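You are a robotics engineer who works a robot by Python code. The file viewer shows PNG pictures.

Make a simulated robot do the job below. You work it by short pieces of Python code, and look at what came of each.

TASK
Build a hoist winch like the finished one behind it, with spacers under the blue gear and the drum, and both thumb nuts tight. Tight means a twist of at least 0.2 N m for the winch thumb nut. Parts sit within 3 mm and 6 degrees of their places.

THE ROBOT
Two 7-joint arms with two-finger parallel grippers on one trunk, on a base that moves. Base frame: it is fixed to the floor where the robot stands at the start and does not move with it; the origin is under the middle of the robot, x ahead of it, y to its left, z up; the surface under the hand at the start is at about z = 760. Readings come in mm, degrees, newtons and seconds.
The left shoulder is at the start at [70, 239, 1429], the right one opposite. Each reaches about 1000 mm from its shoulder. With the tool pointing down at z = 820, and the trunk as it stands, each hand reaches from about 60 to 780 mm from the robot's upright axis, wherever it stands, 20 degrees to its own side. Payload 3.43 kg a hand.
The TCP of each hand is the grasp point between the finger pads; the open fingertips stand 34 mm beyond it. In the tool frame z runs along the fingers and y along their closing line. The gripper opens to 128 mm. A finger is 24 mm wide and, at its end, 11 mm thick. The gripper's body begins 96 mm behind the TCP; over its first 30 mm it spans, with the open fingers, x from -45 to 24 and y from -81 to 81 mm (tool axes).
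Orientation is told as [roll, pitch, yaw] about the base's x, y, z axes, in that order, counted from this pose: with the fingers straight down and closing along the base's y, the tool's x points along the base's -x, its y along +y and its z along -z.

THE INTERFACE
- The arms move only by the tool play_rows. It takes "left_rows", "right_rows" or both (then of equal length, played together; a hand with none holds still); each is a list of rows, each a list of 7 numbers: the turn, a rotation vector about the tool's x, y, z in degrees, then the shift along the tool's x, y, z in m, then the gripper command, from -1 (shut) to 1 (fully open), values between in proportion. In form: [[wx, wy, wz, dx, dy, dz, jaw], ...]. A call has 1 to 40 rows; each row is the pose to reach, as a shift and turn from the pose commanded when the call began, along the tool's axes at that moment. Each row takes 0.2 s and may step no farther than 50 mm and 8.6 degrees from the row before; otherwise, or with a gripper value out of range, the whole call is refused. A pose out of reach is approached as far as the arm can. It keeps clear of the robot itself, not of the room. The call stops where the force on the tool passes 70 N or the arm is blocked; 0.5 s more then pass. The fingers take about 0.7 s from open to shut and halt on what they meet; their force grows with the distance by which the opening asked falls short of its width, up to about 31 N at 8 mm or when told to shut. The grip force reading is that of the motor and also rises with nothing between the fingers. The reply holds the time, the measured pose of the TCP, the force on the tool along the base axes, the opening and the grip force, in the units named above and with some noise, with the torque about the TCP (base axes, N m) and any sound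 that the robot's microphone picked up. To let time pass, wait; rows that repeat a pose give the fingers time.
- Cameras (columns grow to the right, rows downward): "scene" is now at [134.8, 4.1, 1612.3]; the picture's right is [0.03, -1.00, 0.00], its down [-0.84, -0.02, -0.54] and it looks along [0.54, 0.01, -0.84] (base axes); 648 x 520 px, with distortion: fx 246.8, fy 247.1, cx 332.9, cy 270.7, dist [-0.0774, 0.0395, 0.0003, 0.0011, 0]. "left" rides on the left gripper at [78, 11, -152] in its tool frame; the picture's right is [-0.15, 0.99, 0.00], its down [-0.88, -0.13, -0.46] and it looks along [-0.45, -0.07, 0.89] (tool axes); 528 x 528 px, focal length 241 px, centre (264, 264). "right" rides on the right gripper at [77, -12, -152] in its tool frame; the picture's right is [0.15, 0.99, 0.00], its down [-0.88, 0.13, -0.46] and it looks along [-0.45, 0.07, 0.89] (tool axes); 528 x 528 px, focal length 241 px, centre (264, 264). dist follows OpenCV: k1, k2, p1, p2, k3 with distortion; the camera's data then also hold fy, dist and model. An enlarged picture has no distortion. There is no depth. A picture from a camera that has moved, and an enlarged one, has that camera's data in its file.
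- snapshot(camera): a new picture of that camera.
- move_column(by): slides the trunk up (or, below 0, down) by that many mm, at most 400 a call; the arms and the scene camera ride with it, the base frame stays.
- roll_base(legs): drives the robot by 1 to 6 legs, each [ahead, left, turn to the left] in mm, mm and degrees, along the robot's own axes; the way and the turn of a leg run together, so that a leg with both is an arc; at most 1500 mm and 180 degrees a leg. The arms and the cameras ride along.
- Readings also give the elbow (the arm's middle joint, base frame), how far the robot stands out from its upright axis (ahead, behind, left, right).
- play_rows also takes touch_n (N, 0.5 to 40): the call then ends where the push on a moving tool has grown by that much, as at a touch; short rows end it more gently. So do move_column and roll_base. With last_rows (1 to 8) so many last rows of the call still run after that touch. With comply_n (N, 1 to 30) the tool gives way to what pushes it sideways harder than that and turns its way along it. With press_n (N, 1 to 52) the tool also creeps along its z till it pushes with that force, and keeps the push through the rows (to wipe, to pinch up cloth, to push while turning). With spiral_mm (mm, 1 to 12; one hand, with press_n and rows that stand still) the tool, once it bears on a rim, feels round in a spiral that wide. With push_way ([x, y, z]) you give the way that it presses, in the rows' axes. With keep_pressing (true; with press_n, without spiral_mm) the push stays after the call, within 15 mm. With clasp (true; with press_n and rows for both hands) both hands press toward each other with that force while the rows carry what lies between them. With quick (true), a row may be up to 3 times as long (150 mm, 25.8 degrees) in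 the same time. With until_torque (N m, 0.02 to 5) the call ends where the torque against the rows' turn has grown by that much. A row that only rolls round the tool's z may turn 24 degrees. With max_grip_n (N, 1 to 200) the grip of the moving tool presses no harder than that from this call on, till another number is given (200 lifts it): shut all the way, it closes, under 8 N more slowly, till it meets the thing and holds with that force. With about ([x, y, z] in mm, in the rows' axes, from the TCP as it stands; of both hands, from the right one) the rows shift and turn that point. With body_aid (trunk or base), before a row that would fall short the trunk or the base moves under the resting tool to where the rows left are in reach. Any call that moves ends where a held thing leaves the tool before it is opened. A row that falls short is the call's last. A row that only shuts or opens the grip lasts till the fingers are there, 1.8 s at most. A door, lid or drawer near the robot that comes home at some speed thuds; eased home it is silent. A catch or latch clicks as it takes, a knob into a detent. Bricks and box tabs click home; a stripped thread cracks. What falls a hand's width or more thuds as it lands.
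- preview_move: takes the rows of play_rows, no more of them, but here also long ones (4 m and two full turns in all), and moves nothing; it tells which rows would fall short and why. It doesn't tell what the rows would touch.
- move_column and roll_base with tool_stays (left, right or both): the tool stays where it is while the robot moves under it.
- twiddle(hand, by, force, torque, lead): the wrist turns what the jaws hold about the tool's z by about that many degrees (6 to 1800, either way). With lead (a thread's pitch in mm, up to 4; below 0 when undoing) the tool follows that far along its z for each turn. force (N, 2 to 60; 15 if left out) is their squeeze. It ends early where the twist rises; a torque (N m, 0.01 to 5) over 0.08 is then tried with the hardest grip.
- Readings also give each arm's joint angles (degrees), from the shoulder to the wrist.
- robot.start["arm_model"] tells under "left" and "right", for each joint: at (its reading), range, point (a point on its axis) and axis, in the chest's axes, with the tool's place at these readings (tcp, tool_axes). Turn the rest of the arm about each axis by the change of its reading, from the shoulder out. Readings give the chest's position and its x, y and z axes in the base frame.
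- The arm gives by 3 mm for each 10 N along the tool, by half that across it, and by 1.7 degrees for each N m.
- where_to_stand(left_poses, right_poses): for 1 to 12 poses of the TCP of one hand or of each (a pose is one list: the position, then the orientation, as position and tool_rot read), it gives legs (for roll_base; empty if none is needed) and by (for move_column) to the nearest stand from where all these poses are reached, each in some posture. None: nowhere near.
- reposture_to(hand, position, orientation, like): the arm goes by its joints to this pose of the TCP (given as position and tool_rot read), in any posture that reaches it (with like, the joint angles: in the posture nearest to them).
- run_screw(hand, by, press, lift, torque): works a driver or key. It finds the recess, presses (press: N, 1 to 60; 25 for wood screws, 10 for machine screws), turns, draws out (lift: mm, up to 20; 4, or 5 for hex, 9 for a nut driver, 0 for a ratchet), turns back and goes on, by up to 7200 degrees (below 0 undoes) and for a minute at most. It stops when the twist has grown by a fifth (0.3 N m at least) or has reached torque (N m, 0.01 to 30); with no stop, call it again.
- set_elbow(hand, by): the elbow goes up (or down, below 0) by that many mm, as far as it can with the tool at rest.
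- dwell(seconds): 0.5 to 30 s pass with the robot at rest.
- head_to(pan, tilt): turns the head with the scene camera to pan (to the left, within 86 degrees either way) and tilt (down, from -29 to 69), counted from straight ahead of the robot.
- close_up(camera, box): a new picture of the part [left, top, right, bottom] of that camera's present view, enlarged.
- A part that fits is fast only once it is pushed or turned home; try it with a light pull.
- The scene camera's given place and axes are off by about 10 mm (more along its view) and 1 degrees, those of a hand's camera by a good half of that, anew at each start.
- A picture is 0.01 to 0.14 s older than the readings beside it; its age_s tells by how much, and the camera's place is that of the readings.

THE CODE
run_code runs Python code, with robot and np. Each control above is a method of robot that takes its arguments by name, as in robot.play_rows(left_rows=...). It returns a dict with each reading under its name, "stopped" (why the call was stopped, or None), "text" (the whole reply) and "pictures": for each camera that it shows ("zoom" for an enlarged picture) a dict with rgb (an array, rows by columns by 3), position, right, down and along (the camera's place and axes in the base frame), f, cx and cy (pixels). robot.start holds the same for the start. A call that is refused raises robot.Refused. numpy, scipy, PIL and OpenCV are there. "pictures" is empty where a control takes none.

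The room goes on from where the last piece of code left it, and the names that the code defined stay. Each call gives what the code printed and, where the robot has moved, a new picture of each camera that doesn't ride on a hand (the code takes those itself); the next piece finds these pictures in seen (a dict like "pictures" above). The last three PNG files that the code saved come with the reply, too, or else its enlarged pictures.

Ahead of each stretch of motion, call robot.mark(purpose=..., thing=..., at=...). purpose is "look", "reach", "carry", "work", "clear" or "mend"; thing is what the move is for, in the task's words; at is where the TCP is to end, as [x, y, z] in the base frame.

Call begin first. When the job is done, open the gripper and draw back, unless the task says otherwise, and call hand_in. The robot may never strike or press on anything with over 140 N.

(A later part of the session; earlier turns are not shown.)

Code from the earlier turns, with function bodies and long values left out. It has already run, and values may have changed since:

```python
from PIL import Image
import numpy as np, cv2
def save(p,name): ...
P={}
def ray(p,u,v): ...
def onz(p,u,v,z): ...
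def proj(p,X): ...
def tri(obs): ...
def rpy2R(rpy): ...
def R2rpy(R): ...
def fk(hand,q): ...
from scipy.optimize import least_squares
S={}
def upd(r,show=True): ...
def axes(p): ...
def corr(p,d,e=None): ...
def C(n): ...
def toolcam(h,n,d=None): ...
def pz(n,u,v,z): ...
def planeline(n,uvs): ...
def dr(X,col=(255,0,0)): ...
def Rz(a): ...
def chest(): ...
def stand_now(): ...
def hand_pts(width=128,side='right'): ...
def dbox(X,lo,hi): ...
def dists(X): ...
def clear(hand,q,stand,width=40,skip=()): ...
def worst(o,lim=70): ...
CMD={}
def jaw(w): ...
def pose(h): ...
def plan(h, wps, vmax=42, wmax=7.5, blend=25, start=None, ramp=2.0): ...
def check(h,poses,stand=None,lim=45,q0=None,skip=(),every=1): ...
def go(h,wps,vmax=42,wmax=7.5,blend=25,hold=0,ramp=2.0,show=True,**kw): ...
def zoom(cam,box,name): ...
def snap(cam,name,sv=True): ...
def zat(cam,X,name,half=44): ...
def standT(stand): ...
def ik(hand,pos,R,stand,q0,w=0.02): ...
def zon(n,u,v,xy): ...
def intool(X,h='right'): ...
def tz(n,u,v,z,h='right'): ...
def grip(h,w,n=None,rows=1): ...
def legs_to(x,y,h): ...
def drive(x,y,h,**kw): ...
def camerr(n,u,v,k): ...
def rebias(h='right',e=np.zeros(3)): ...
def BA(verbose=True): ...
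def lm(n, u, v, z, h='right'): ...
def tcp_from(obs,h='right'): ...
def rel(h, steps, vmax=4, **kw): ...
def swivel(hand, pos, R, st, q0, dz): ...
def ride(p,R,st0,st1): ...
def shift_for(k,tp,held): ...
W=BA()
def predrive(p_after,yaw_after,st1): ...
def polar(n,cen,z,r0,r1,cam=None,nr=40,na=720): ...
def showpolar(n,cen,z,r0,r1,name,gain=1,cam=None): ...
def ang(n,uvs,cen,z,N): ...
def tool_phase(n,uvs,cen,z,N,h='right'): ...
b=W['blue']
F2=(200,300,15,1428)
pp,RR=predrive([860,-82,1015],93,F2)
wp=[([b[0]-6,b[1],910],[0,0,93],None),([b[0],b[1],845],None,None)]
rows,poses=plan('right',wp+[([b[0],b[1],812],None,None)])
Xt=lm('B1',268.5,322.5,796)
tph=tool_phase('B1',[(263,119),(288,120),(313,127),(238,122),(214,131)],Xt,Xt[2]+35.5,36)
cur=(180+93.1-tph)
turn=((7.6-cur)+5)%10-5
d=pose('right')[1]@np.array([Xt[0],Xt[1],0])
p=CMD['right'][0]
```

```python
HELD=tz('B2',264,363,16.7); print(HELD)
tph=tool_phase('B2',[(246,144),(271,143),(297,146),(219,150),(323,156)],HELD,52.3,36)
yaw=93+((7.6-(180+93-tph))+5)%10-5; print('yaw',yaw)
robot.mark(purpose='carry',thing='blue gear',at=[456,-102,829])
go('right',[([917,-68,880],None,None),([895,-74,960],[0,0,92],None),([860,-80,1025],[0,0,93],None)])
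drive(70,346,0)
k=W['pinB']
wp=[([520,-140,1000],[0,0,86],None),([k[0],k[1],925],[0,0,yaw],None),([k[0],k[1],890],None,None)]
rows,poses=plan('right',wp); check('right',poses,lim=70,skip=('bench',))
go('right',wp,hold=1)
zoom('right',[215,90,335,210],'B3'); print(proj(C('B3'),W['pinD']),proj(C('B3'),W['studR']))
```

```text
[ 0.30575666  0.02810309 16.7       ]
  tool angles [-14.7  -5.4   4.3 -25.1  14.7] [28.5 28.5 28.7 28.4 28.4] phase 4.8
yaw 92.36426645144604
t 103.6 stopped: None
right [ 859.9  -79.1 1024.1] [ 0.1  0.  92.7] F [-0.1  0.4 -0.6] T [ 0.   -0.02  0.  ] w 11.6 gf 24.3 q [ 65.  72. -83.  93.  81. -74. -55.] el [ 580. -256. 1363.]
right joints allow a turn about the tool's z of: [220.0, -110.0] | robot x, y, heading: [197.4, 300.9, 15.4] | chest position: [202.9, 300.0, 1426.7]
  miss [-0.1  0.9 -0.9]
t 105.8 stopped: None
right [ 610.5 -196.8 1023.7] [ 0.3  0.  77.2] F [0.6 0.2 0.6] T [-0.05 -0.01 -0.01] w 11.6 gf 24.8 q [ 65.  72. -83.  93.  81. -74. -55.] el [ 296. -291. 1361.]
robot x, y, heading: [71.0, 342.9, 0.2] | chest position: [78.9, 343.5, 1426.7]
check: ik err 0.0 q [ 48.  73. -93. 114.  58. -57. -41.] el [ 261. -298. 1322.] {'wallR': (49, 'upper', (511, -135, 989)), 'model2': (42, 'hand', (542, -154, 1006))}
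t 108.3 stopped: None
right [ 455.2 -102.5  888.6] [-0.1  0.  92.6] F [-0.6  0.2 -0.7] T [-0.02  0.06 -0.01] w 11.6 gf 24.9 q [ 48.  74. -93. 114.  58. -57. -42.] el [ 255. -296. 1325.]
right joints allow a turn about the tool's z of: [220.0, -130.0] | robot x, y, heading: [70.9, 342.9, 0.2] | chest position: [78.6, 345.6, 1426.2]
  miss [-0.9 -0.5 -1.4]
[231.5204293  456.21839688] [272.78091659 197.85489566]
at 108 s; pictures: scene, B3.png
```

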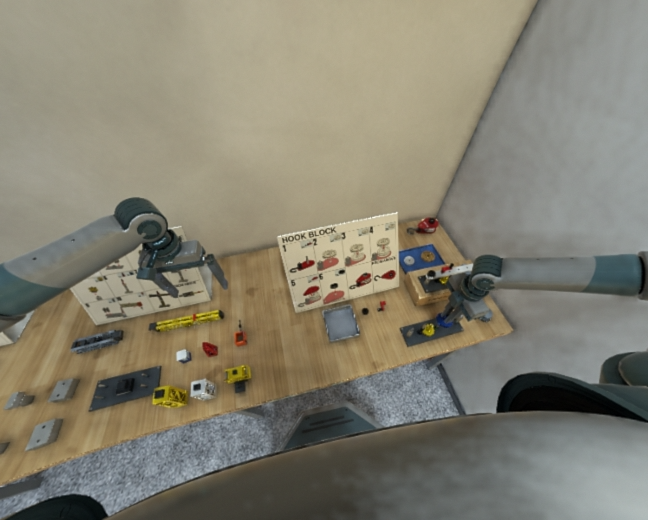

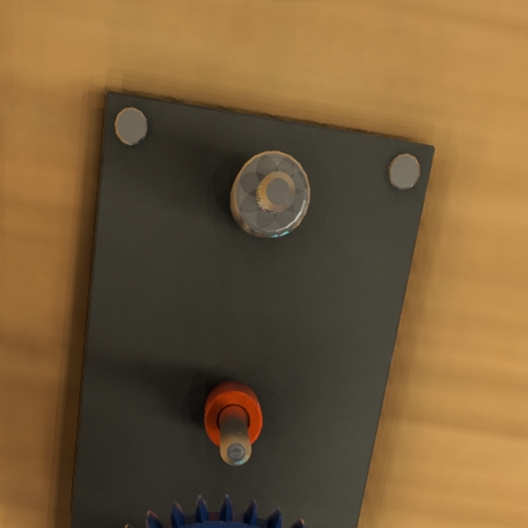

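```python
tp=tcp_from([('B3',236,452,'pinD'),('B3',278,190.5,'studR')])
d=shift_for('pinB',tp,[HELD[0],HELD[1],52.5])
rel('right',[[d[0],d[1],-4],[d[0],d[1],826-889]],vmax=5,touch_n=5)
zoom('right',[205,170,325,290],'B4')
```

```text
tcp by landmarks [[454.7, -103.8, 888.6], [454.6, -103.7, 888.6]]
  shift [  1.37   2.03 -12.64]
t 112.0 stopped: stopped in row 14 (right hand): the force on the tool changed by as much as was asked; the commanded pose now lies on the row's line, as far along as the tool got
right [ 457.8 -100.   830.9] [-0.1  0.1 92.5] F [-1.5 -1.2  0.6] T [-0.05  0.04  0.04] w 11.6 gf 24.8 q [ 44.  68. -94. 106.  54. -52. -41.] el [ 271. -278. 1288.]
right joints allow a turn about the tool's z of: [320.0, -150.0] | robot x, y, heading: [71.0, 342.9, 0.2] | chest position: [78.4, 345.4, 1426.2] | stopped in row 14 (right hand): the force on the tool changed by as much as was asked; the commanded pose now lies on the row's line, as far along as the tool got
at 112 s; pictures: scene, B4.png
```

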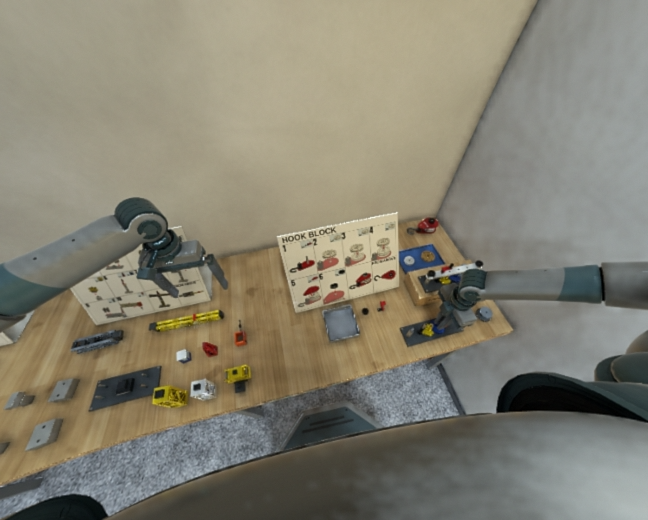

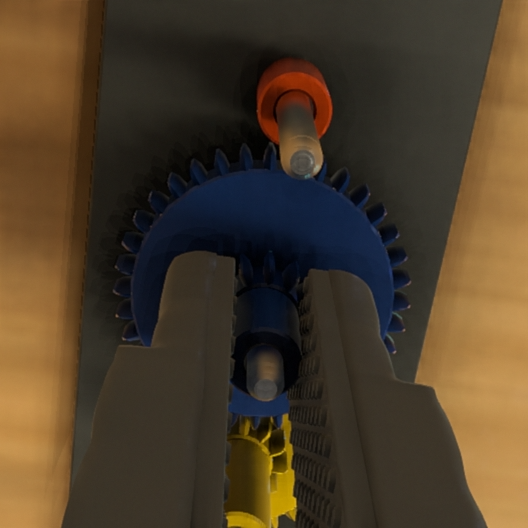

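```python
def tx(n,u,v,x,h='right'):
    o,d=ray(toolcam(h,n),u,v); return o+d*(x-o[0])/d[0]
print('yellow',tx('A2',265.5,376.5,.86)[2]-tx('A2',264,405.5,.86)[2],'blue',tx('B4',264,363,.3)[2]-tx('B4',264.5,389,.3)[2])
zoom('right',[222,215,310,303],'B5')
im=np.clip(np.asarray(P['B5']['rgb']).astype(float)*2.2,0,255).astype(np.uint8); Image.fromarray(cv2.resize(im,None,fx=1.6,fy=1.6,interpolation=cv2.INTER_CUBIC)).save('B5b.png')
```

```text
yellow 10.581730559655682 blue 10.044766485123688
at 112 s; pictures: B5.png, B5b.png
```

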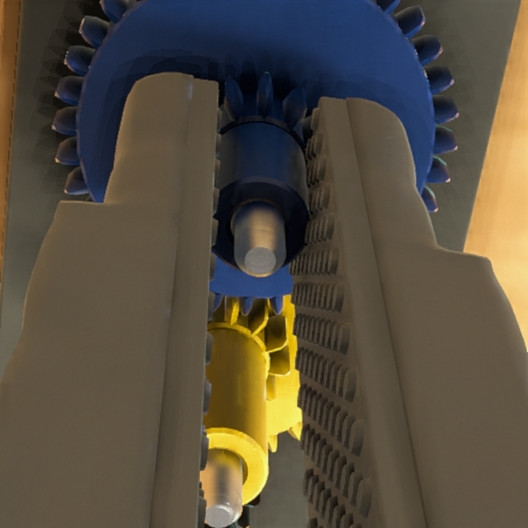

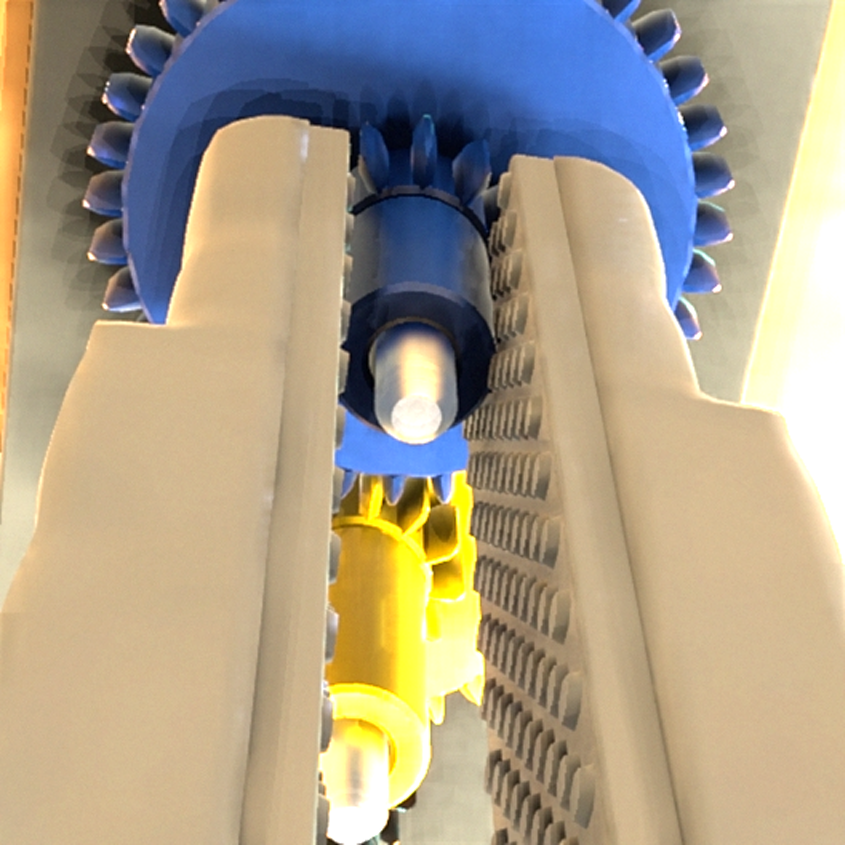

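```python
tps=tool_phase('B5',[(231,76),(266,72),(303,87)],HELD,39,12); blue_small=180+92.5-tps; print(blue_small)
robot.mark(purpose='clear',thing='blue gear',at=[457,-101,900])
grip('right',27)
p=pose('right')[0]; dm=W['drum']
wp=[([p[0],p[1],905],None,None),([462,-200,905],[0,0,45],55),([dm[0],dm[1],880],[0,0,0],72),([dm[0],dm[1],845],None,None)]
rows,poses=plan('right',wp); check('right',poses,lim=70,skip=('bench',)); print(robot.preview_move(right_rows=rows)['text'])
```

```text
tool angles [-24.9  -2.8  22.9] [12.1 12.2 11.8] phase -2.1
274.619413882934
t 112.7 stopped: None
right [ 458.2 -100.4  829.8] [ 0.   0.  92.6] F [-0.2  0.  -0.5] T [-0.01  0.01  0.  ] w 26.7 gf 0.0 q [ 44.  68. -94. 106.  55. -52. -42.] el [ 274. -282. 1285.]
right joints allow a turn about the tool's z of: [320.0, -150.0] | robot x, y, heading: [71.0, 342.9, 0.2] | chest position: [78.6, 345.7, 1426.2]
check: ik err 0.0 q [ 41.  76. -89.  82.  84. -44.   8.] el [ 235. -306. 1327.] {'wallR': (33, 'hand', (466, -305, 855)), 'model': (62, 'hand', (458, -100, 840)), 'model2': (52, 'hand', (458, -100, 840))}
every row is in reach
at 113 s; pictures: scene
```

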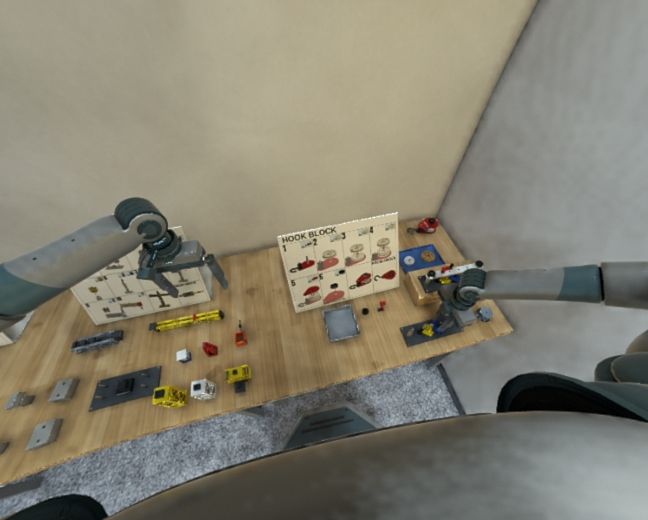

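```python
robot.mark(purpose='reach',thing='drum',at=[dm[0],dm[1],803])
go('right',wp,hold=1)
print(worst(clear('right',np.array(S['right_joint angles']),stand_now(),72)[0]))
zoom('right',[205,160,325,280],'C1'); print(proj(C('C1'),W['drum']))
zat('right',W['pinB']+[0,0,-35],'C2',60)
```

```text
t 116.6 stopped: None
right [ 465.  -304.5  843. ] [0.2 0.2 0. ] F [-0.1  0.  -0.3] T [-0.01  0.   -0.02] w 71.4 gf 0.0 q [ 40.  76. -87.  82.  84. -43.   8.] el [ 230. -305. 1328.]
right joints allow a turn about the tool's z of: [160.0, -180.0] | robot x, y, heading: [71.0, 342.9, 0.2] | chest position: [77.7, 344.1, 1428.2]
  miss [-1.5  0.7 -2. ]
{'wallR': (32, 'hand'), 'model': (69, 'hand'), 'bench': (55, 'hand')}
[252.0514021  335.13445935]
C2 predicted [323.9 264.5]
at 117 s; pictures: scene, C1.png, C2.png
```

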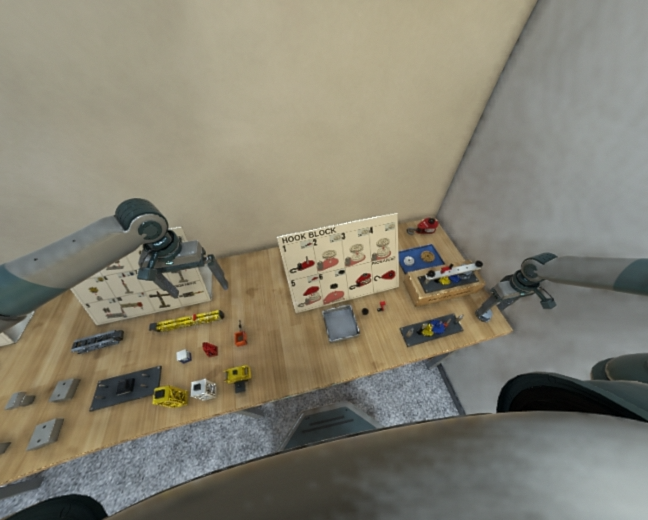

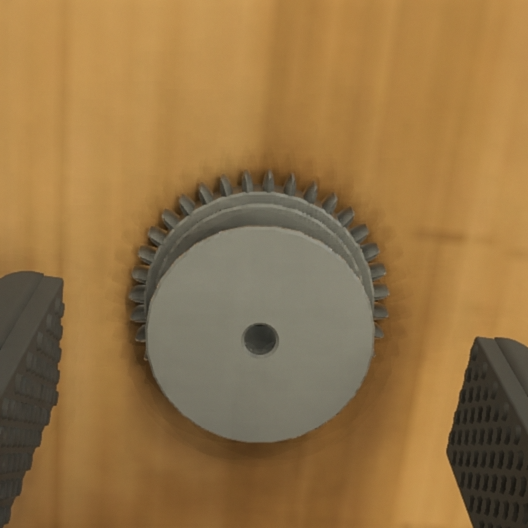

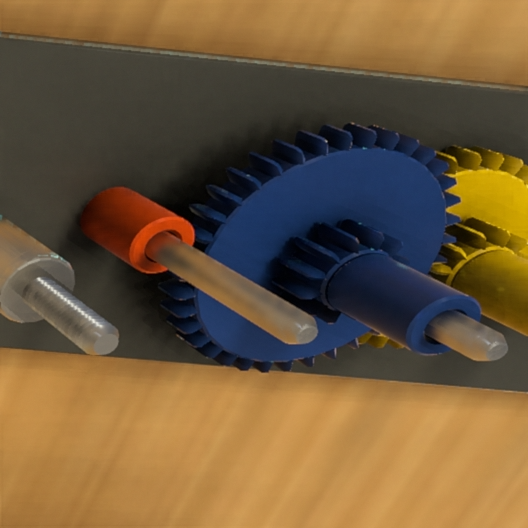

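```python
Xt=lm('C1',260,339,788); print(Xt,'flange',np.linalg.norm(lm('C1',147,335,788)-lm('C1',374,345,788)))
tph=tool_phase('C1',[(246,171),(269,170),(292,173),(224,176),(316,182)],Xt,Xt[2]+27.5,36)
# wanted: gap of the drum on the line to the blue pin
line=np.degrees(np.arctan2(*(W['pinD']-W['pinB'])[1::-1])); delta=((blue_small-line)+15)%30-15; wantD=(line+180-delta/3+5)%10; print(line,delta,wantD)
d=pose('right')[1]@np.array([Xt[0],Xt[1],0]); p=CMD['right'][0]
go('right',[(p+[d[0],d[1],-15],None,None),(p+[d[0],d[1],805-843.5],None,None)],vmax=15,blend=0,ramp=1)
grip('right',None,25)
zoom('right',[195,160,335,300],'C3')
```

```text
[-2.04749492 -0.10472095 54.99315744] flange 45.50592303898404
  tool angles [-14.4  -4.3   5.9 -24.4  17.1] [27.6 27.7 27.9 27.4 27.8] phase -4.0
-87.07835963433715 1.6977735172711164 7.355715859905814
t 117.9 stopped: None
right [ 468.1 -304.6  805.3] [ 0.2  0.1 -0.3] F [ 0.5  0.4 -0.7] T [ 0.    0.02 -0.03] w 71.4 gf 0.1 q [ 38.  72. -87.  75.  86. -41.   5.] el [ 244. -293. 1299.]
right joints allow a turn about the tool's z of: [160.0, -170.0] | robot x, y, heading: [71.0, 342.9, 0.2] | chest position: [77.9, 344.1, 1428.2]
  miss [-0.4  0.7 -1.2]
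t 119.3 stopped: None
right [ 468.  -304.7  805.5] [ 0.   0.1 -0.2] F [0.2 0.1 1.4] T [ 0.06 -0.01  0.  ] w 44.4 gf 24.7 q [ 38.  72. -87.  75.  85. -41.   6.] el [ 244. -293. 1299.]
right joints allow a turn about the tool's z of: [160.0, -170.0] | robot x, y, heading: [70.9, 342.9, 0.2] | chest position: [77.8, 344.3, 1428.2]
at 119 s; pictures: scene, C3.png
```

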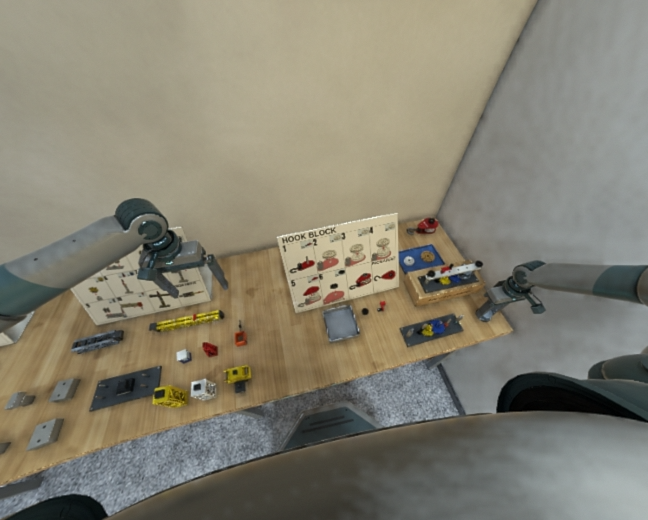

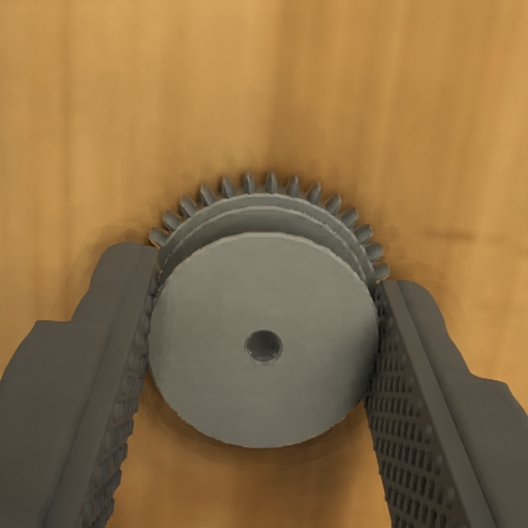

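```python
HELD=tz('C3',264,346,17.3); print(HELD,'lower flange z',tx('C3',266,206,HELD[0]+22.7))
tph=tool_phase('C3',[(249,171),(273,171),(296,174),(225,176),(318,181),(203,185),(338,195)],HELD,45,36)
yaw=93+((wantD-(180+93-tph))+5)%10-5; print('yaw',yaw)
robot.mark(purpose='carry',thing='drum',at=[458,-138,829])
k=W['pinD']
wp=[([467,-302,880],None,None),([462,-230,905],[0,0,30],None),([k[0],k[1],905],[0,0,yaw],None),([k[0],k[1],882],None,None)]
rows,poses=plan('right',wp); check('right',poses,lim=60,skip=('bench',))
go('right',wp,hold=1,blend=18)
zoom('right',[210,130,340,290],'C4'); print(proj(C('C4'),W['studR']))
```

```text
[ 6.38378777e-01 -1.16295076e-02  1.73000000e+01] lower flange z [23.33837878 -2.8937913  35.09294721]
  tool angles [-14.6  -4.2   5.8 -25.2  15.8 -35.6  26.6] [27.7 27.6 27.8 27.7 27.9 27.7 27.5] phase -4.5
yaw 92.8585730096554
check: ik err 0.0 q [ 45.  75. -91. 109.  61. -54. -49.] el [ 249. -302. 1327.] {'wallR': (33, 'hand', (468, -305, 817))}
t 123.1 stopped: None
right [ 456.5 -138.1  880.5] [ 0.  -0.2 92.6] F [-0.5 -0.2 -0.3] T [ 0.01 -0.01 -0.01] w 44.4 gf 24.5 q [ 47.  76. -92. 110.  61. -54. -48.] el [ 243. -297. 1330.]
right joints allow a turn about the tool's z of: [220.0, -130.0] | robot x, y, heading: [71.0, 342.9, 0.2] | chest position: [77.7, 342.8, 1424.5]
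  miss [-1.4 -0.1 -1.5]
[243.72875196 178.68883973]
at 123 s; pictures: scene, C4.png
```

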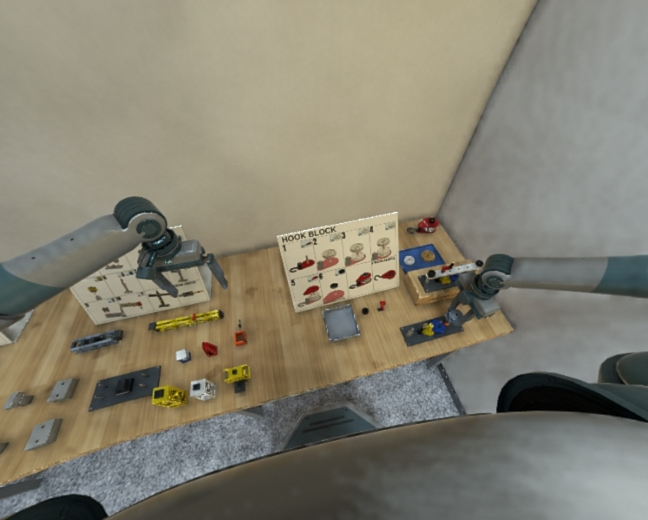

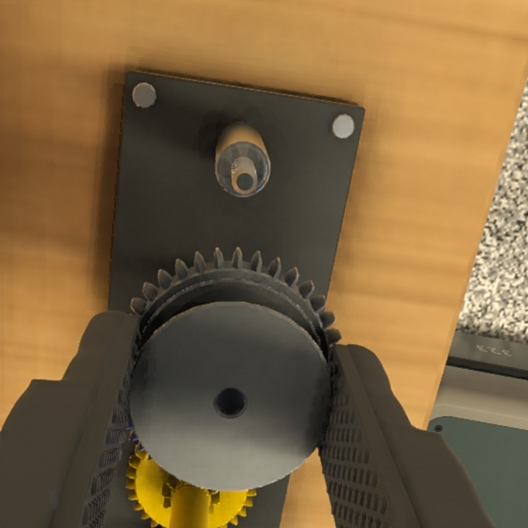

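```python
uv=[(134,335),(129,313),(128,294),(131,271),(136,250),(147,230),(162,211),(178,197),(199,184),(223,176),(246,171),(269,170),(292,173),(316,182),(337,193),(353,208),(368,227),(379,247),(386,269),(388,292),(388,313)]
X=np.array([lm('C1',u,v,762)[:2] for u,v in uv])
s=least_squares(lambda c:np.hypot(*(X-c[:2]).T)-c[2],[0,0,28]); print(s.x,'top centre',lm('C1',260,339,788),lm('C1',260,339,787))
a=np.degrees(np.arctan2(*(X-s.x[:2]).T[::-1])); print(a.round(1),np.polyfit(np.arange(len(a)),a,1))
print(tz('C4',230,402,17.3))
tp=tcp_from([('C4',244.5,181.5,'studR')]); tcp_from([('C4',144,95.5,'sFR'),('C4',343,126,'sNR')])
```

```text
[-3.10931267 -0.12791696 29.00042754] top centre [-2.04749492 -0.10472095 54.99315744] [-2.41721926e+00 -4.44053826e-02  5.59920896e+01]
[-113.7 -103.3  -94.6  -84.1  -74.4  -64.4  -53.9  -44.8  -34.3  -23.6
  -13.7   -4.2    5.4   16.2   26.1   35.5   46.    56.1   66.5   77.
   86.7] [  10.02636151 -114.24790888]
[ 0.55058615 -0.22965434 17.3       ]
  tcp by landmarks [[455.1, -139.3, 880.5]]
  tcp by landmarks [[455.0, -139.4, 880.5], [455.1, -139.3, 880.5]]
at 123 s; pictures: none, as the robot has not moved
```

```python
d=shift_for('pinD',tp,[0.3,-0.1,45.2])
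rel('right',[[d[0],d[1],-4],[d[0],d[1],826.5-881]],vmax=5,touch_n=5)
zoom('right',[195,160,335,300],'C5')
```

```text
shift [  2.73   1.44 -11.69]
t 126.4 stopped: stopped in row 13 (right hand): the force on the tool changed by as much as was asked; the commanded pose now lies on the row's line, as far along as the tool got
right [ 457.9 -137.1  830.4] [ 0.1  0.1 92.6] F [-2.2 -2.3  1.5] T [-0.08  0.09  0.  ] w 44.4 gf 24.3 q [ 44.  71. -93. 103.  58. -50. -48.] el [ 259. -286. 1297.]
right joints allow a turn about the tool's z of: [230.0, -130.0] | robot x, y, heading: [71.0, 342.9, 0.2] | chest position: [77.6, 342.7, 1424.5] | stopped in row 13 (right hand): the force on the tool changed by as much as was asked; the commanded pose now lies on the row's line, as far along as the tool got
at 126 s; pictures: scene, C5.png
```

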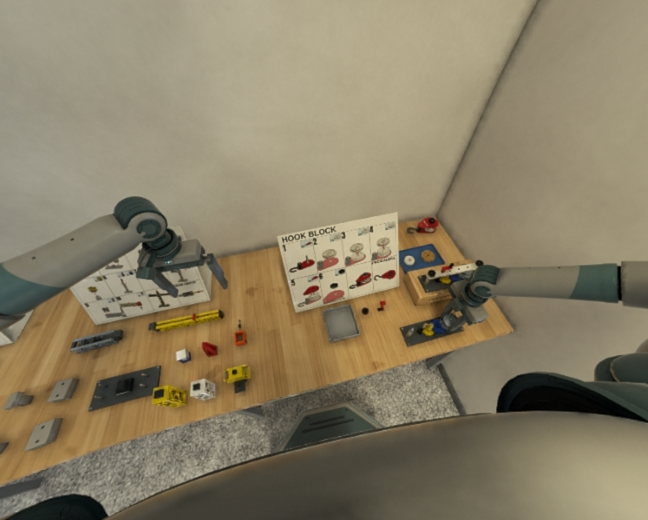

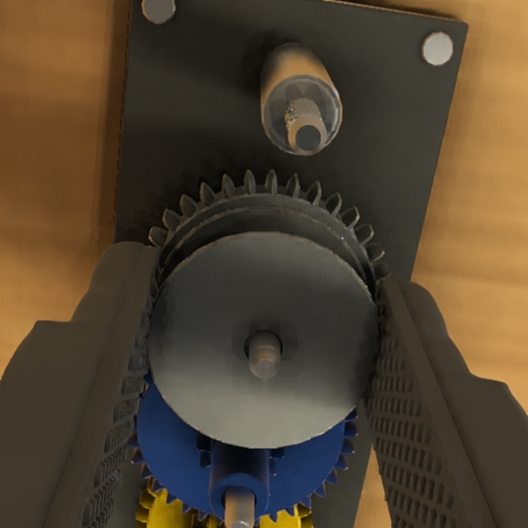

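```python
robot.mark(purpose='clear',thing='drum',at=[458,-138,900])
grip('right',60)
p=pose('right')[0]
F_=(248,258,25,1428)
pp,RR=predrive([890,190,1092],90.3,F_); print(pp,R2rpy(RR))
wp=[([p[0],p[1],900],None,None),([510,-80,1010],[0,0,82],70),(pp,RR,80)]
rows,poses=plan('right',wp); qa=check('right',poses,lim=60,skip=('bench',))
rows2,poses2=plan('right',[([905,194,950],None,80),([911,194,860],None,None),([911,194,796],None,None)],start=(np.array([890,190,1092.]),rpy2R([0,0,90.3]))); check('right',poses2,stand=F_,q0=qa,lim=70,skip=('bench',))
robot.mark(purpose='reach',thing='bridge plate',at=[911,194,796])
go('right',wp)
zat('scene',W['pinB']+[0,0,-30],'D0',40)
drive(248,258,25)
zat('right',W['br2']+[0,15,0],'D1',85)
for i in range(6): print(i,proj(C('D1'),W['br%d'%i]).round(1))
```

```text
t 127.6 stopped: None
right [ 458.2 -136.6  830.4] [ 0.2  0.  92.6] F [0.3 0.  0.6] T [0.   0.01 0.  ] w 60.2 gf 0.1 q [ 44.  71. -93. 103.  59. -50. -48.] el [ 259. -286. 1297.]
right joints allow a turn about the tool's z of: [230.0, -130.0] | robot x, y, heading: [71.0, 342.9, 0.2] | chest position: [77.9, 343.1, 1424.5]
[ 625.27039961   11.88289453 1088.5       ] [ 0.   0.  65.5]
check: ik err 0.0 q [ 70.  56. -79. 110.  78. -88. -13.] el [ 396. -236. 1341.] {'wallR': (51, 'upper', (464, -131, 910)), 'model': (46, 'hand', (458, -137, 841)), 'model2': (36, 'hand', (495, -96, 978))}
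check: ik err 0.0 q [ 49.  41. -86.  76.  64. -61. -25.] el [ 763.  -54. 1208.] {'wallB': (15, 'hand', (911, 194, 833)), 'poster': (50, 'fore', (911, 194, 796))}
t 130.4 stopped: None
right [ 624.6   12.1 1088.6] [-0.4 -0.1 65.4] F [ 0.1 -0.7 -0.3] T [0.04 0.01 0.02] w 79.5 gf 0.1 q [ 69.  57. -77. 111.  77. -89. -12.] el [ 387. -235. 1339.]
right joints allow a turn about the tool's z of: [190.0, -160.0] | robot x, y, heading: [70.9, 342.9, 0.2] | chest position: [79.1, 344.8, 1426.1]
  miss [-0.7  0.2  0.1]
D0 predicted [319.6 258.4]
t 132.6 stopped: None
right [ 893.5  192.  1088.4] [-0.3  0.  90.5] F [-0.6 -1.4  0.6] T [ 0.    0.   -0.04] w 79.5 gf 0.0 q [ 69.  57. -77. 111.  77. -89. -13.] el [ 783. -129. 1338.]
robot x, y, heading: [252.0, 260.7, 25.2] | chest position: [256.9, 261.5, 1425.4]
D1 predicted [262.8 265.2]
0 [282.8  82.8]
1 [272.8 172.5]
2 [265.7 238.9]
3 [258.9 300.7]
4 [253.4 351.7]
5 [246.7 416.9]
at 133 s; pictures: scene, D0.png, D1.png
```

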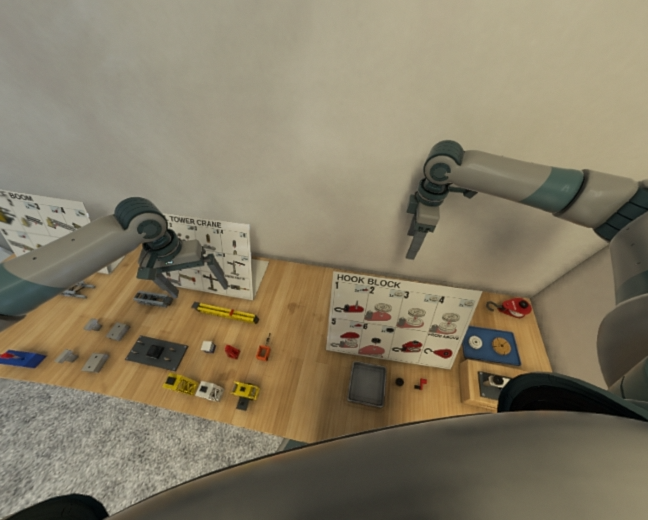

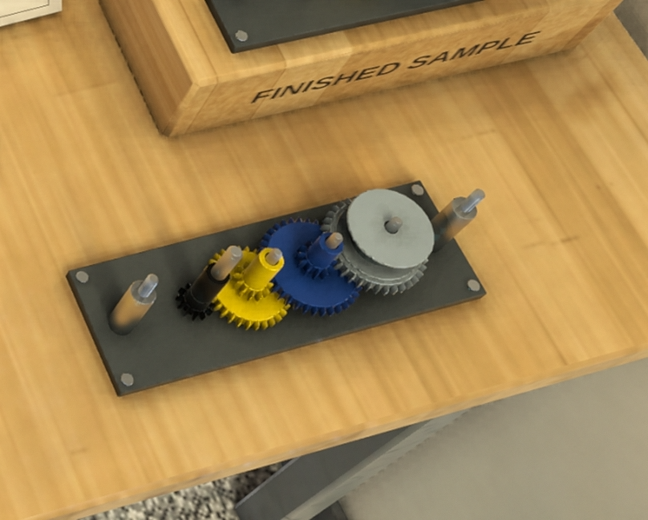

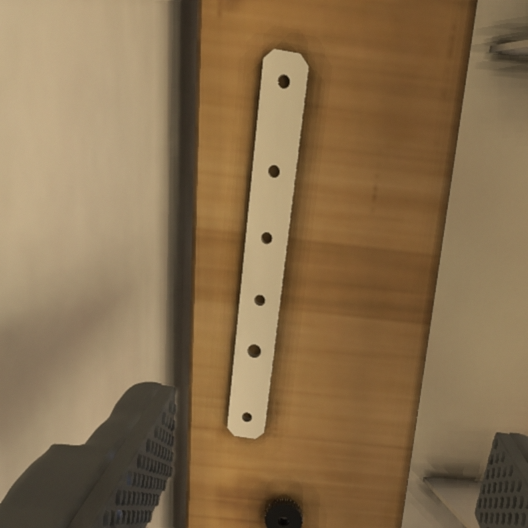

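```python
print('edges',pz('D1',247,238,767.8).round(1),pz('D1',288,242,767.8).round(1))
wp=[([900,194,950],[0,0,90.3],None),([910,194.4,860],None,None),([910,194.4,822],None,None)]
rows,poses=plan('right',wp+[([910,194,796],None,None)]); check('right',poses,lim=70,skip=('bench',))
go('right',wp,hold=1)
print(worst(clear('right',np.array(S['right_joint angles']),stand_now(),80)[0]))
zoom('right',[130,60,390,320],'D2')
for i in range(6): print(i,proj(C('D2'),W['br%d'%i]).round(1))
```

```text
edges [944.1 180.3 767.8] [920.  178.7 767.8]
check: ik err 0.0 q [ 48.  42. -85.  77.  63. -62. -25.] el [ 764.  -58. 1204.] {'wallB': (16, 'hand', (910, 194, 838)), 'poster': (49, 'hand', (903, 194, 921))}
t 134.9 stopped: None
right [908.4 195.6 823.3] [-0.2  0.1 90.5] F [ 0.1  0.4 -0.1] T [ 0.02  0.04 -0.01] w 79.5 gf 0.0 q [ 50.  44. -83.  82.  63. -65. -23.] el [ 759.  -73. 1216.]
right joints allow a turn about the tool's z of: [270.0, -150.0] | robot x, y, heading: [251.9, 260.7, 25.2] | chest position: [255.4, 262.0, 1426.5]
  miss [-1.6  1.2  1.3]
{'wallB': (13, 'hand'), 'bench': (36, 'hand')}
0 [247.6  78.3]
1 [232.2 217.2]
2 [222.3 309.2]
3 [213.7 387.8]
4 [207.  448.4]
5 [199.7 520.5]
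at 135 s; pictures: scene, D2.png
```

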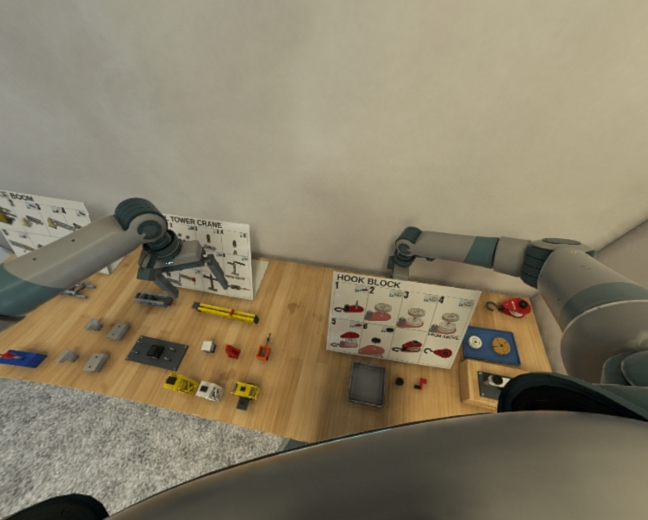

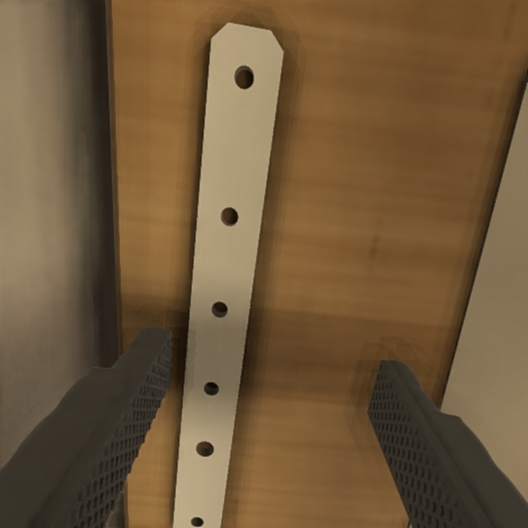

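```python
Hs=np.array([lm('D2',*uv,767.8) for uv in [(244,77),(229.5,216.5),(219.5,309.5),(211.5,388.5),(205,449),(197.5,521.5)]]); print(Hs.round(1))
mid=(Hs[0]+Hs[5])/2
d=pose('right')[1]@np.array([mid[0],mid[1]+23.3,0]); print(d)
rel('right',[[d[0],d[1],-8],[d[0],d[1],795.8-822.9]],vmax=5,touch_n=4)
grip('right',None,200)
zoom('right',[150,60,410,350],'D3')
```

```text
[[ 97.3 -24.7  55.8]
 [ 52.6 -24.8  55.7]
 [ 16.3 -25.   55.6]
 [-19.8 -24.9  55.6]
 [-51.6 -25.1  55.5]
 [-95.6 -25.1  55.4]]
[ 1.63285546 -0.84409904  0.00717189]
t 136.7 stopped: None
right [909.7 193.8 795.5] [-0.2  0.1 90.3] F [ 0.5 -0.8  0.6] T [-0.01 -0.02 -0.03] w 79.5 gf 0.0 q [ 48.  42. -83.  78.  62. -62. -25.] el [ 758.  -58. 1204.]
right joints allow a turn about the tool's z of: [270.0, -150.0] | robot x, y, heading: [251.9, 260.7, 25.2] | chest position: [255.5, 262.1, 1426.5]
  miss [-1.9  0.2  0.6]
t 137.9 stopped: None
right [909.4 193.4 795.4] [-0.1  0.1 90.4] F [ 0.1 -0.8  0. ] T [-0.03 -0.01 -0.01] w 23.2 gf 30.7 q [ 48.  42. -83.  78.  62. -62. -25.] el [ 758.  -58. 1204.]
right joints allow a turn about the tool's z of: [270.0, -150.0] | robot x, y, heading: [251.9, 260.7, 25.2] | chest position: [255.4, 262.0, 1426.5]
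at 138 s; pictures: scene, D3.png
```

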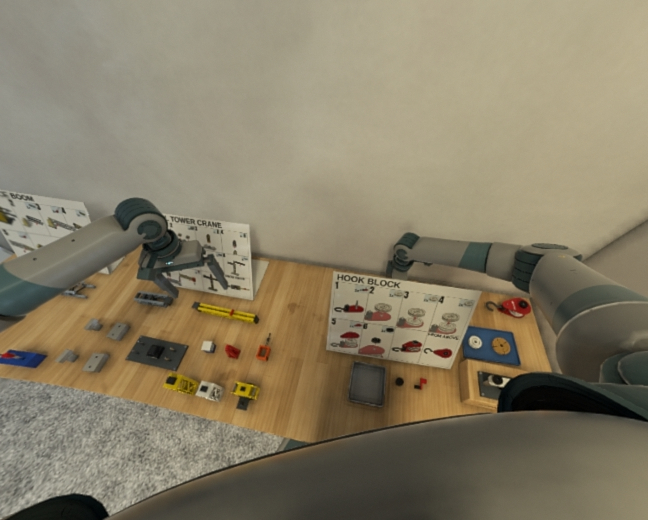

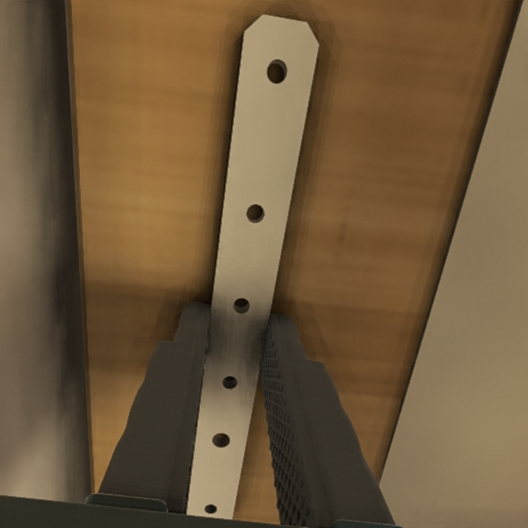

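```python
Hs0=np.array([tz('D3',*uv,27.6) for uv in [(276.5,71),(255.5,213),(241.5,305),(230,382.5),(221,440),(210.5,509)]]); print(Hs0.round(1))
robot.mark(purpose='carry',thing='bridge plate',at=[455,-86,849])
go('right',[([906,194,860],None,None),([895,192,1000],None,None),([890,190,1095],None,None)],vmax=38)
drive(70,346,0)
cw=(W['studR']+W['studL'])/2; yw=np.degrees(np.arctan2(*(W['studL']-W['studR'])[1::-1])); print(cw,yw)
wp=[([500,-55,1000],[0,0,86],None),([cw[0],cw[1],925],[0,0,yw],None),([cw[0],cw[1],888],None,None)]
rows,poses=plan('right',wp); check('right',poses,lim=60,skip=('bench',))
go('right',wp,hold=1,vmax=38)
zoom('right',[225,70,345,210],'D4'); zoom('right',[205,200,345,345],'D5')
```

```text
[[ 96.5  -1.3  27.6]
 [ 52.   -0.6  27.6]
 [ 15.9  -0.3  27.6]
 [-20.5   0.2  27.6]
 [-52.1   0.4  27.6]
 [-96.5   0.9  27.6]]
t 140.5 stopped: None
right [ 888.3  188.1 1093. ] [-0.1  0.1 90.3] F [-0.3 -0.4 -0.2] T [-0.02  0.02 -0.05] w 23.2 gf 30.6 q [ 68.  57. -76. 111.  77. -90. -12.] el [ 782. -138. 1335.]
right joints allow a turn about the tool's z of: [190.0, -160.0] | robot x, y, heading: [251.9, 260.7, 25.2] | chest position: [255.7, 261.5, 1424.8]
  miss [-1.7 -1.9 -2. ]
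t 143.0 stopped: None
right [ 618.4   12.8 1093.1] [ 0.   0.1 65.4] F [-0.1 -0.6 -0.2] T [0.   0.02 0.01] w 23.2 gf 31.2 q [ 68.  57. -76. 111.  77. -90. -12.] el [ 386. -237. 1337.]
robot x, y, heading: [67.4, 348.1, 0.3] | chest position: [73.6, 345.1, 1424.6]
[455.20785942 -86.41589503 834.31387063] 92.9644419498074
check: ik err 0.0 q [ 45.  72. -89. 114.  57. -59. -41.] el [ 259. -289. 1310.] {}
t 145.4 stopped: None
right [455.2 -86.  887.6] [ 0.2  0.1 92.9] F [ 0.   0.4 -0.1] T [-0.01 -0.01  0.  ] w 23.2 gf 30.9 q [ 44.  72. -88. 115.  57. -60. -41.] el [ 257. -292. 1311.]
right joints allow a turn about the tool's z of: [220.0, -140.0] | robot x, y, heading: [67.4, 348.1, 0.3] | chest position: [72.2, 343.0, 1425.6]
  miss [-0.   0.4 -0.4]
at 145 s; pictures: scene, D4.png, D5.png
```

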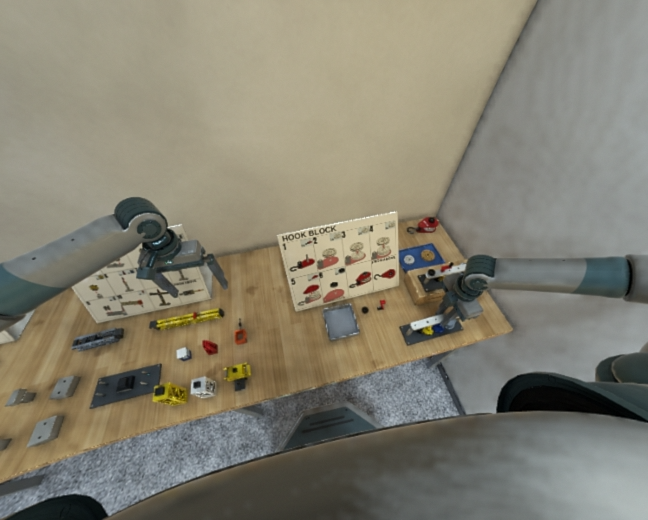

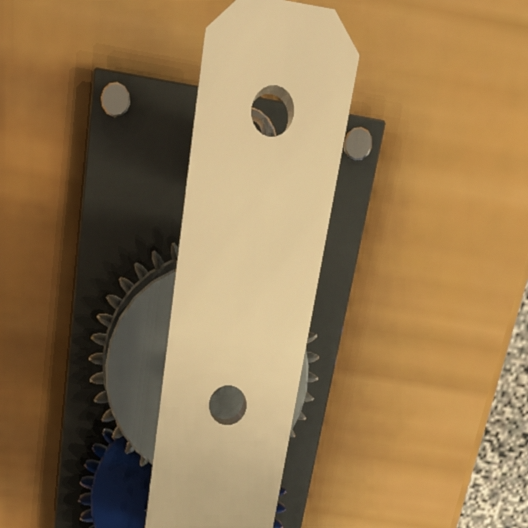

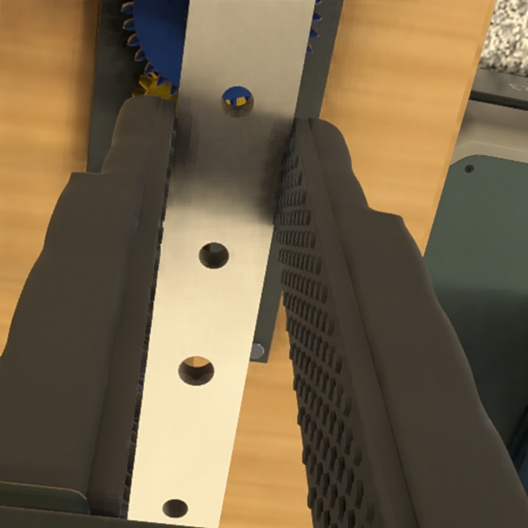

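```python
zoom('right',[232,250,320,338],'D6')
Hs=np.array([tz('D4',272.5,111,27.6),tz('D4',227.5,405,27.6)]+[tz('D5',*uv,27.6) for uv in [(237.5,101.5),(213.5,255.5),(196,370.5),(175,508)]]); print(Hs.round(1))
def fit2(A,B):
    A=np.array(A)[:,:2];B=np.array(B)[:,:2];a=A-A.mean(0);b=B-B.mean(0)
    th=np.arctan2((a[:,0]*b[:,1]-a[:,1]*b[:,0]).sum(),(a*b).sum()); R=Rz(np.degrees(th))[:2,:2]; t=B.mean(0)-R@A.mean(0)
    return np.degrees(th),t,(A@R.T+t-B)
Rt=pose('right')[1]
sc=[('D4',115.5,99,'sFR'),('D4',357.5,143.5,'sNR'),('D5',256.5,351.5,'sNL')]
th,t,res=fit2([Rt@lm(n,u,v,W[k][2]) for n,u,v,k in sc],[W[k] for *_,k in sc]); print('now',th,t,res.round(2))
pins=['studR','pinD','pinB','pinY','pinP','studL']
th2,t2,res=fit2([Rt@h for h in Hs],[W[k] for k in pins]); print('want',th2,t2,res.round(2))
print({k:W[k].round(1) for k in('sFR','sNR','sNL','sFL')},np.mean([W[k] for k in('sFR','sNR','sNL','sFL')],0))
```

```text
[[ 96.3  -1.   27.6]
 [ 51.8  -0.6  27.6]
 [ 15.7  -0.1  27.6]
 [-20.6   0.1  27.6]
 [-52.2   0.4  27.6]
 [-96.5   0.8  27.6]]
now -0.1985080936353051 [453.10742631 -86.62946244] [[-0.06 -0.28]
 [ 0.15  0.16]
 [-0.08  0.12]]
want -0.5053465683609977 [455.30700958 -86.38295543] [[ 0.05 -0.14]
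 [ 0.03 -0.13]
 [-0.08 -0.05]
 [ 0.06 -0.01]
 [-0.16  0.03]
 [ 0.1   0.3 ]]
{'sFR': array([ 490.7, -190.9,  768. ]), 'sNR': array([ 430.6, -194. ,  768.3]), 'sNL': array([420.1,  18.3, 768. ]), 'sFL': array([480.1,  21.2, 768.4])} [455.36918631 -86.33634844 768.17712573]
at 145 s; pictures: D6.png
```

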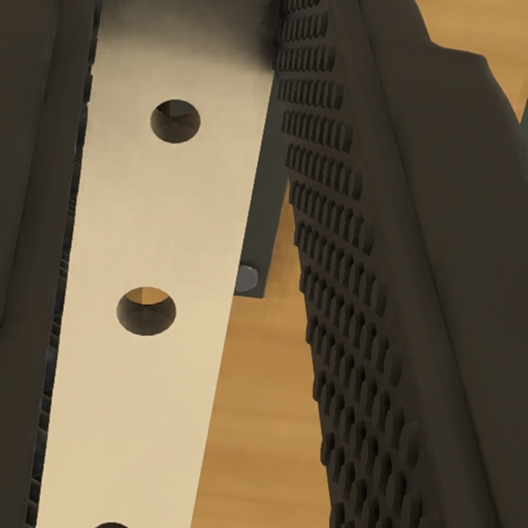

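```python
d=t2-t; p,R=CMD['right']; R2=Rz(th2-th)@R
go('right',[(p+[d[0],d[1],-4],R2,None),(p+[d[0],d[1],845.5-887.8],None,None)],vmax=4,blend=0,ramp=1,touch_n=8)
zoom('right',[225,70,345,210],'D7'); zoom('right',[205,200,345,345],'D8')
```

```text
t 147.4 stopped: stopped in row 8 (right hand): the force on the tool changed by as much as was asked; the commanded pose now lies on the row's line, as far along as the tool got
right [457.1 -88.3 870.4] [ 0.3  0.  92.7] F [-0.4  2.2  0.5] T [ 0.06  0.01 -0.03] w 23.2 gf 31.2 q [ 43.  70. -88. 112.  56. -59. -41.] el [ 262. -286. 1298.]
right joints allow a turn about the tool's z of: [220.0, -150.0] | robot x, y, heading: [67.4, 348.2, 0.3] | chest position: [72.2, 343.0, 1425.4] | stopped in row 8 (right hand): the force on the tool changed by as much as was asked; the commanded pose now lies on the row's line, as far along as the tool got
at 147 s; pictures: scene, D7.png, D8.png
```

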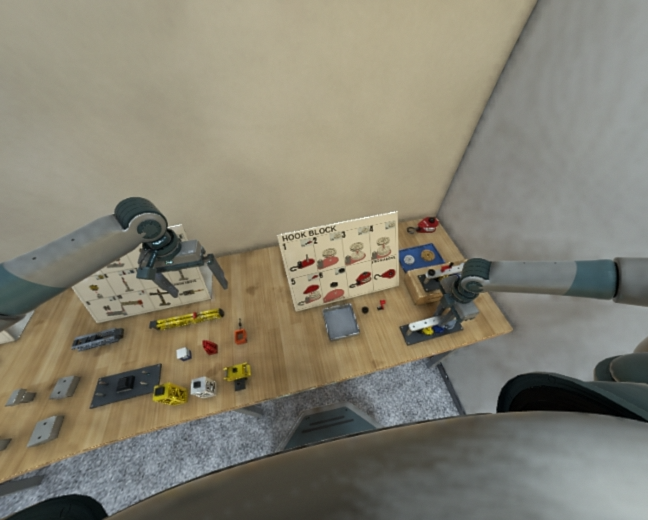

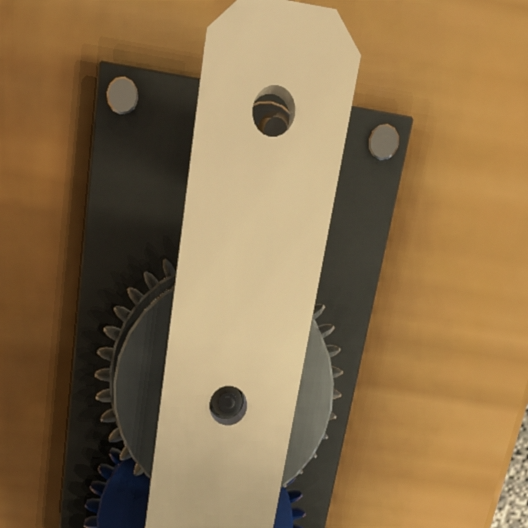

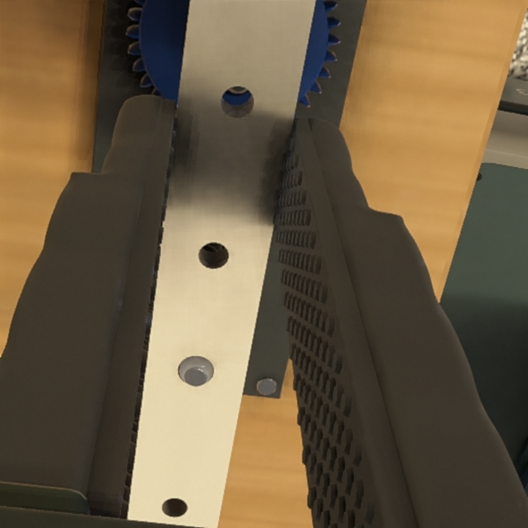

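```python
Rt=pose('right')[1]
sc=[('D7',122,95.5,'sFR'),('D7',384,141.5,'sNR'),('D8',266.5,386.5,'sNL')]
th,t,res=fit2([Rt@lm(n,u,v,W[k][2]) for n,u,v,k in sc],[W[k] for *_,k in sc]); print('now',th,t,res.round(2))
Hs=np.array([tz('D7',273.5,111,27.6),tz('D7',228,405,27.6)]+[tz('D8',*uv,27.6) for uv in [(237.5,101.5),(213.5,255.5),(195.5,370.5),(174.5,507.5)]])
th2,t2,res=fit2([Rt@h for h in Hs],[W[k] for k in pins]); print('want',th2,t2)
print('stud',tz('D7',275.5,125,35.6),'hole',Hs[0],'pinD',lm('D7',228,402,823.5),Hs[1])
```

```text
now -0.03189938619666957 [456.4595521  -88.28326222] [[ 0.3  -0.51]
 [-0.1  -0.5 ]
 [-0.2   1.02]]
want -0.2116180304253678 [455.35337465 -86.40004278]
stud [95.58756559  0.39167146 35.6       ] hole [96.31933376 -0.83547886 27.6       ] pinD [50.06665059  0.71833973 46.90440415] [51.76836971 -0.49252215 27.6       ]
at 147 s; pictures: none, as the robot has not moved
```

```python
rel('right',[[-1.0,1.4,0.8],[-1.0,1.4,-25]],vmax=4,touch_n=8)
zoom('right',[225,70,345,210],'D9'); zoom('right',[205,200,345,345],'D10')
```

```text
t 149.7 stopped: stopped in row 8 (right hand): the force on the tool changed by as much as was asked; the commanded pose now lies on the row's line, as far along as the tool got
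right [455.5 -86.2 850.8] [-0.2  0.  92.7] F [0.3 1.6 0. ] T [ 0.06  0.   -0.07] w 23.2 gf 31.1 q [ 42.  69. -88. 110.  54. -57. -41.] el [ 263. -281. 1287.]
right joints allow a turn about the tool's z of: [220.0, -140.0] | robot x, y, heading: [67.4, 348.1, 0.3] | chest position: [72.1, 343.0, 1425.5] | stopped in row 8 (right hand): the force on the tool changed by as much as was asked; the commanded pose now lies on the row's line, as far along as the tool got
at 150 s; pictures: scene, D9.png, D10.png
```

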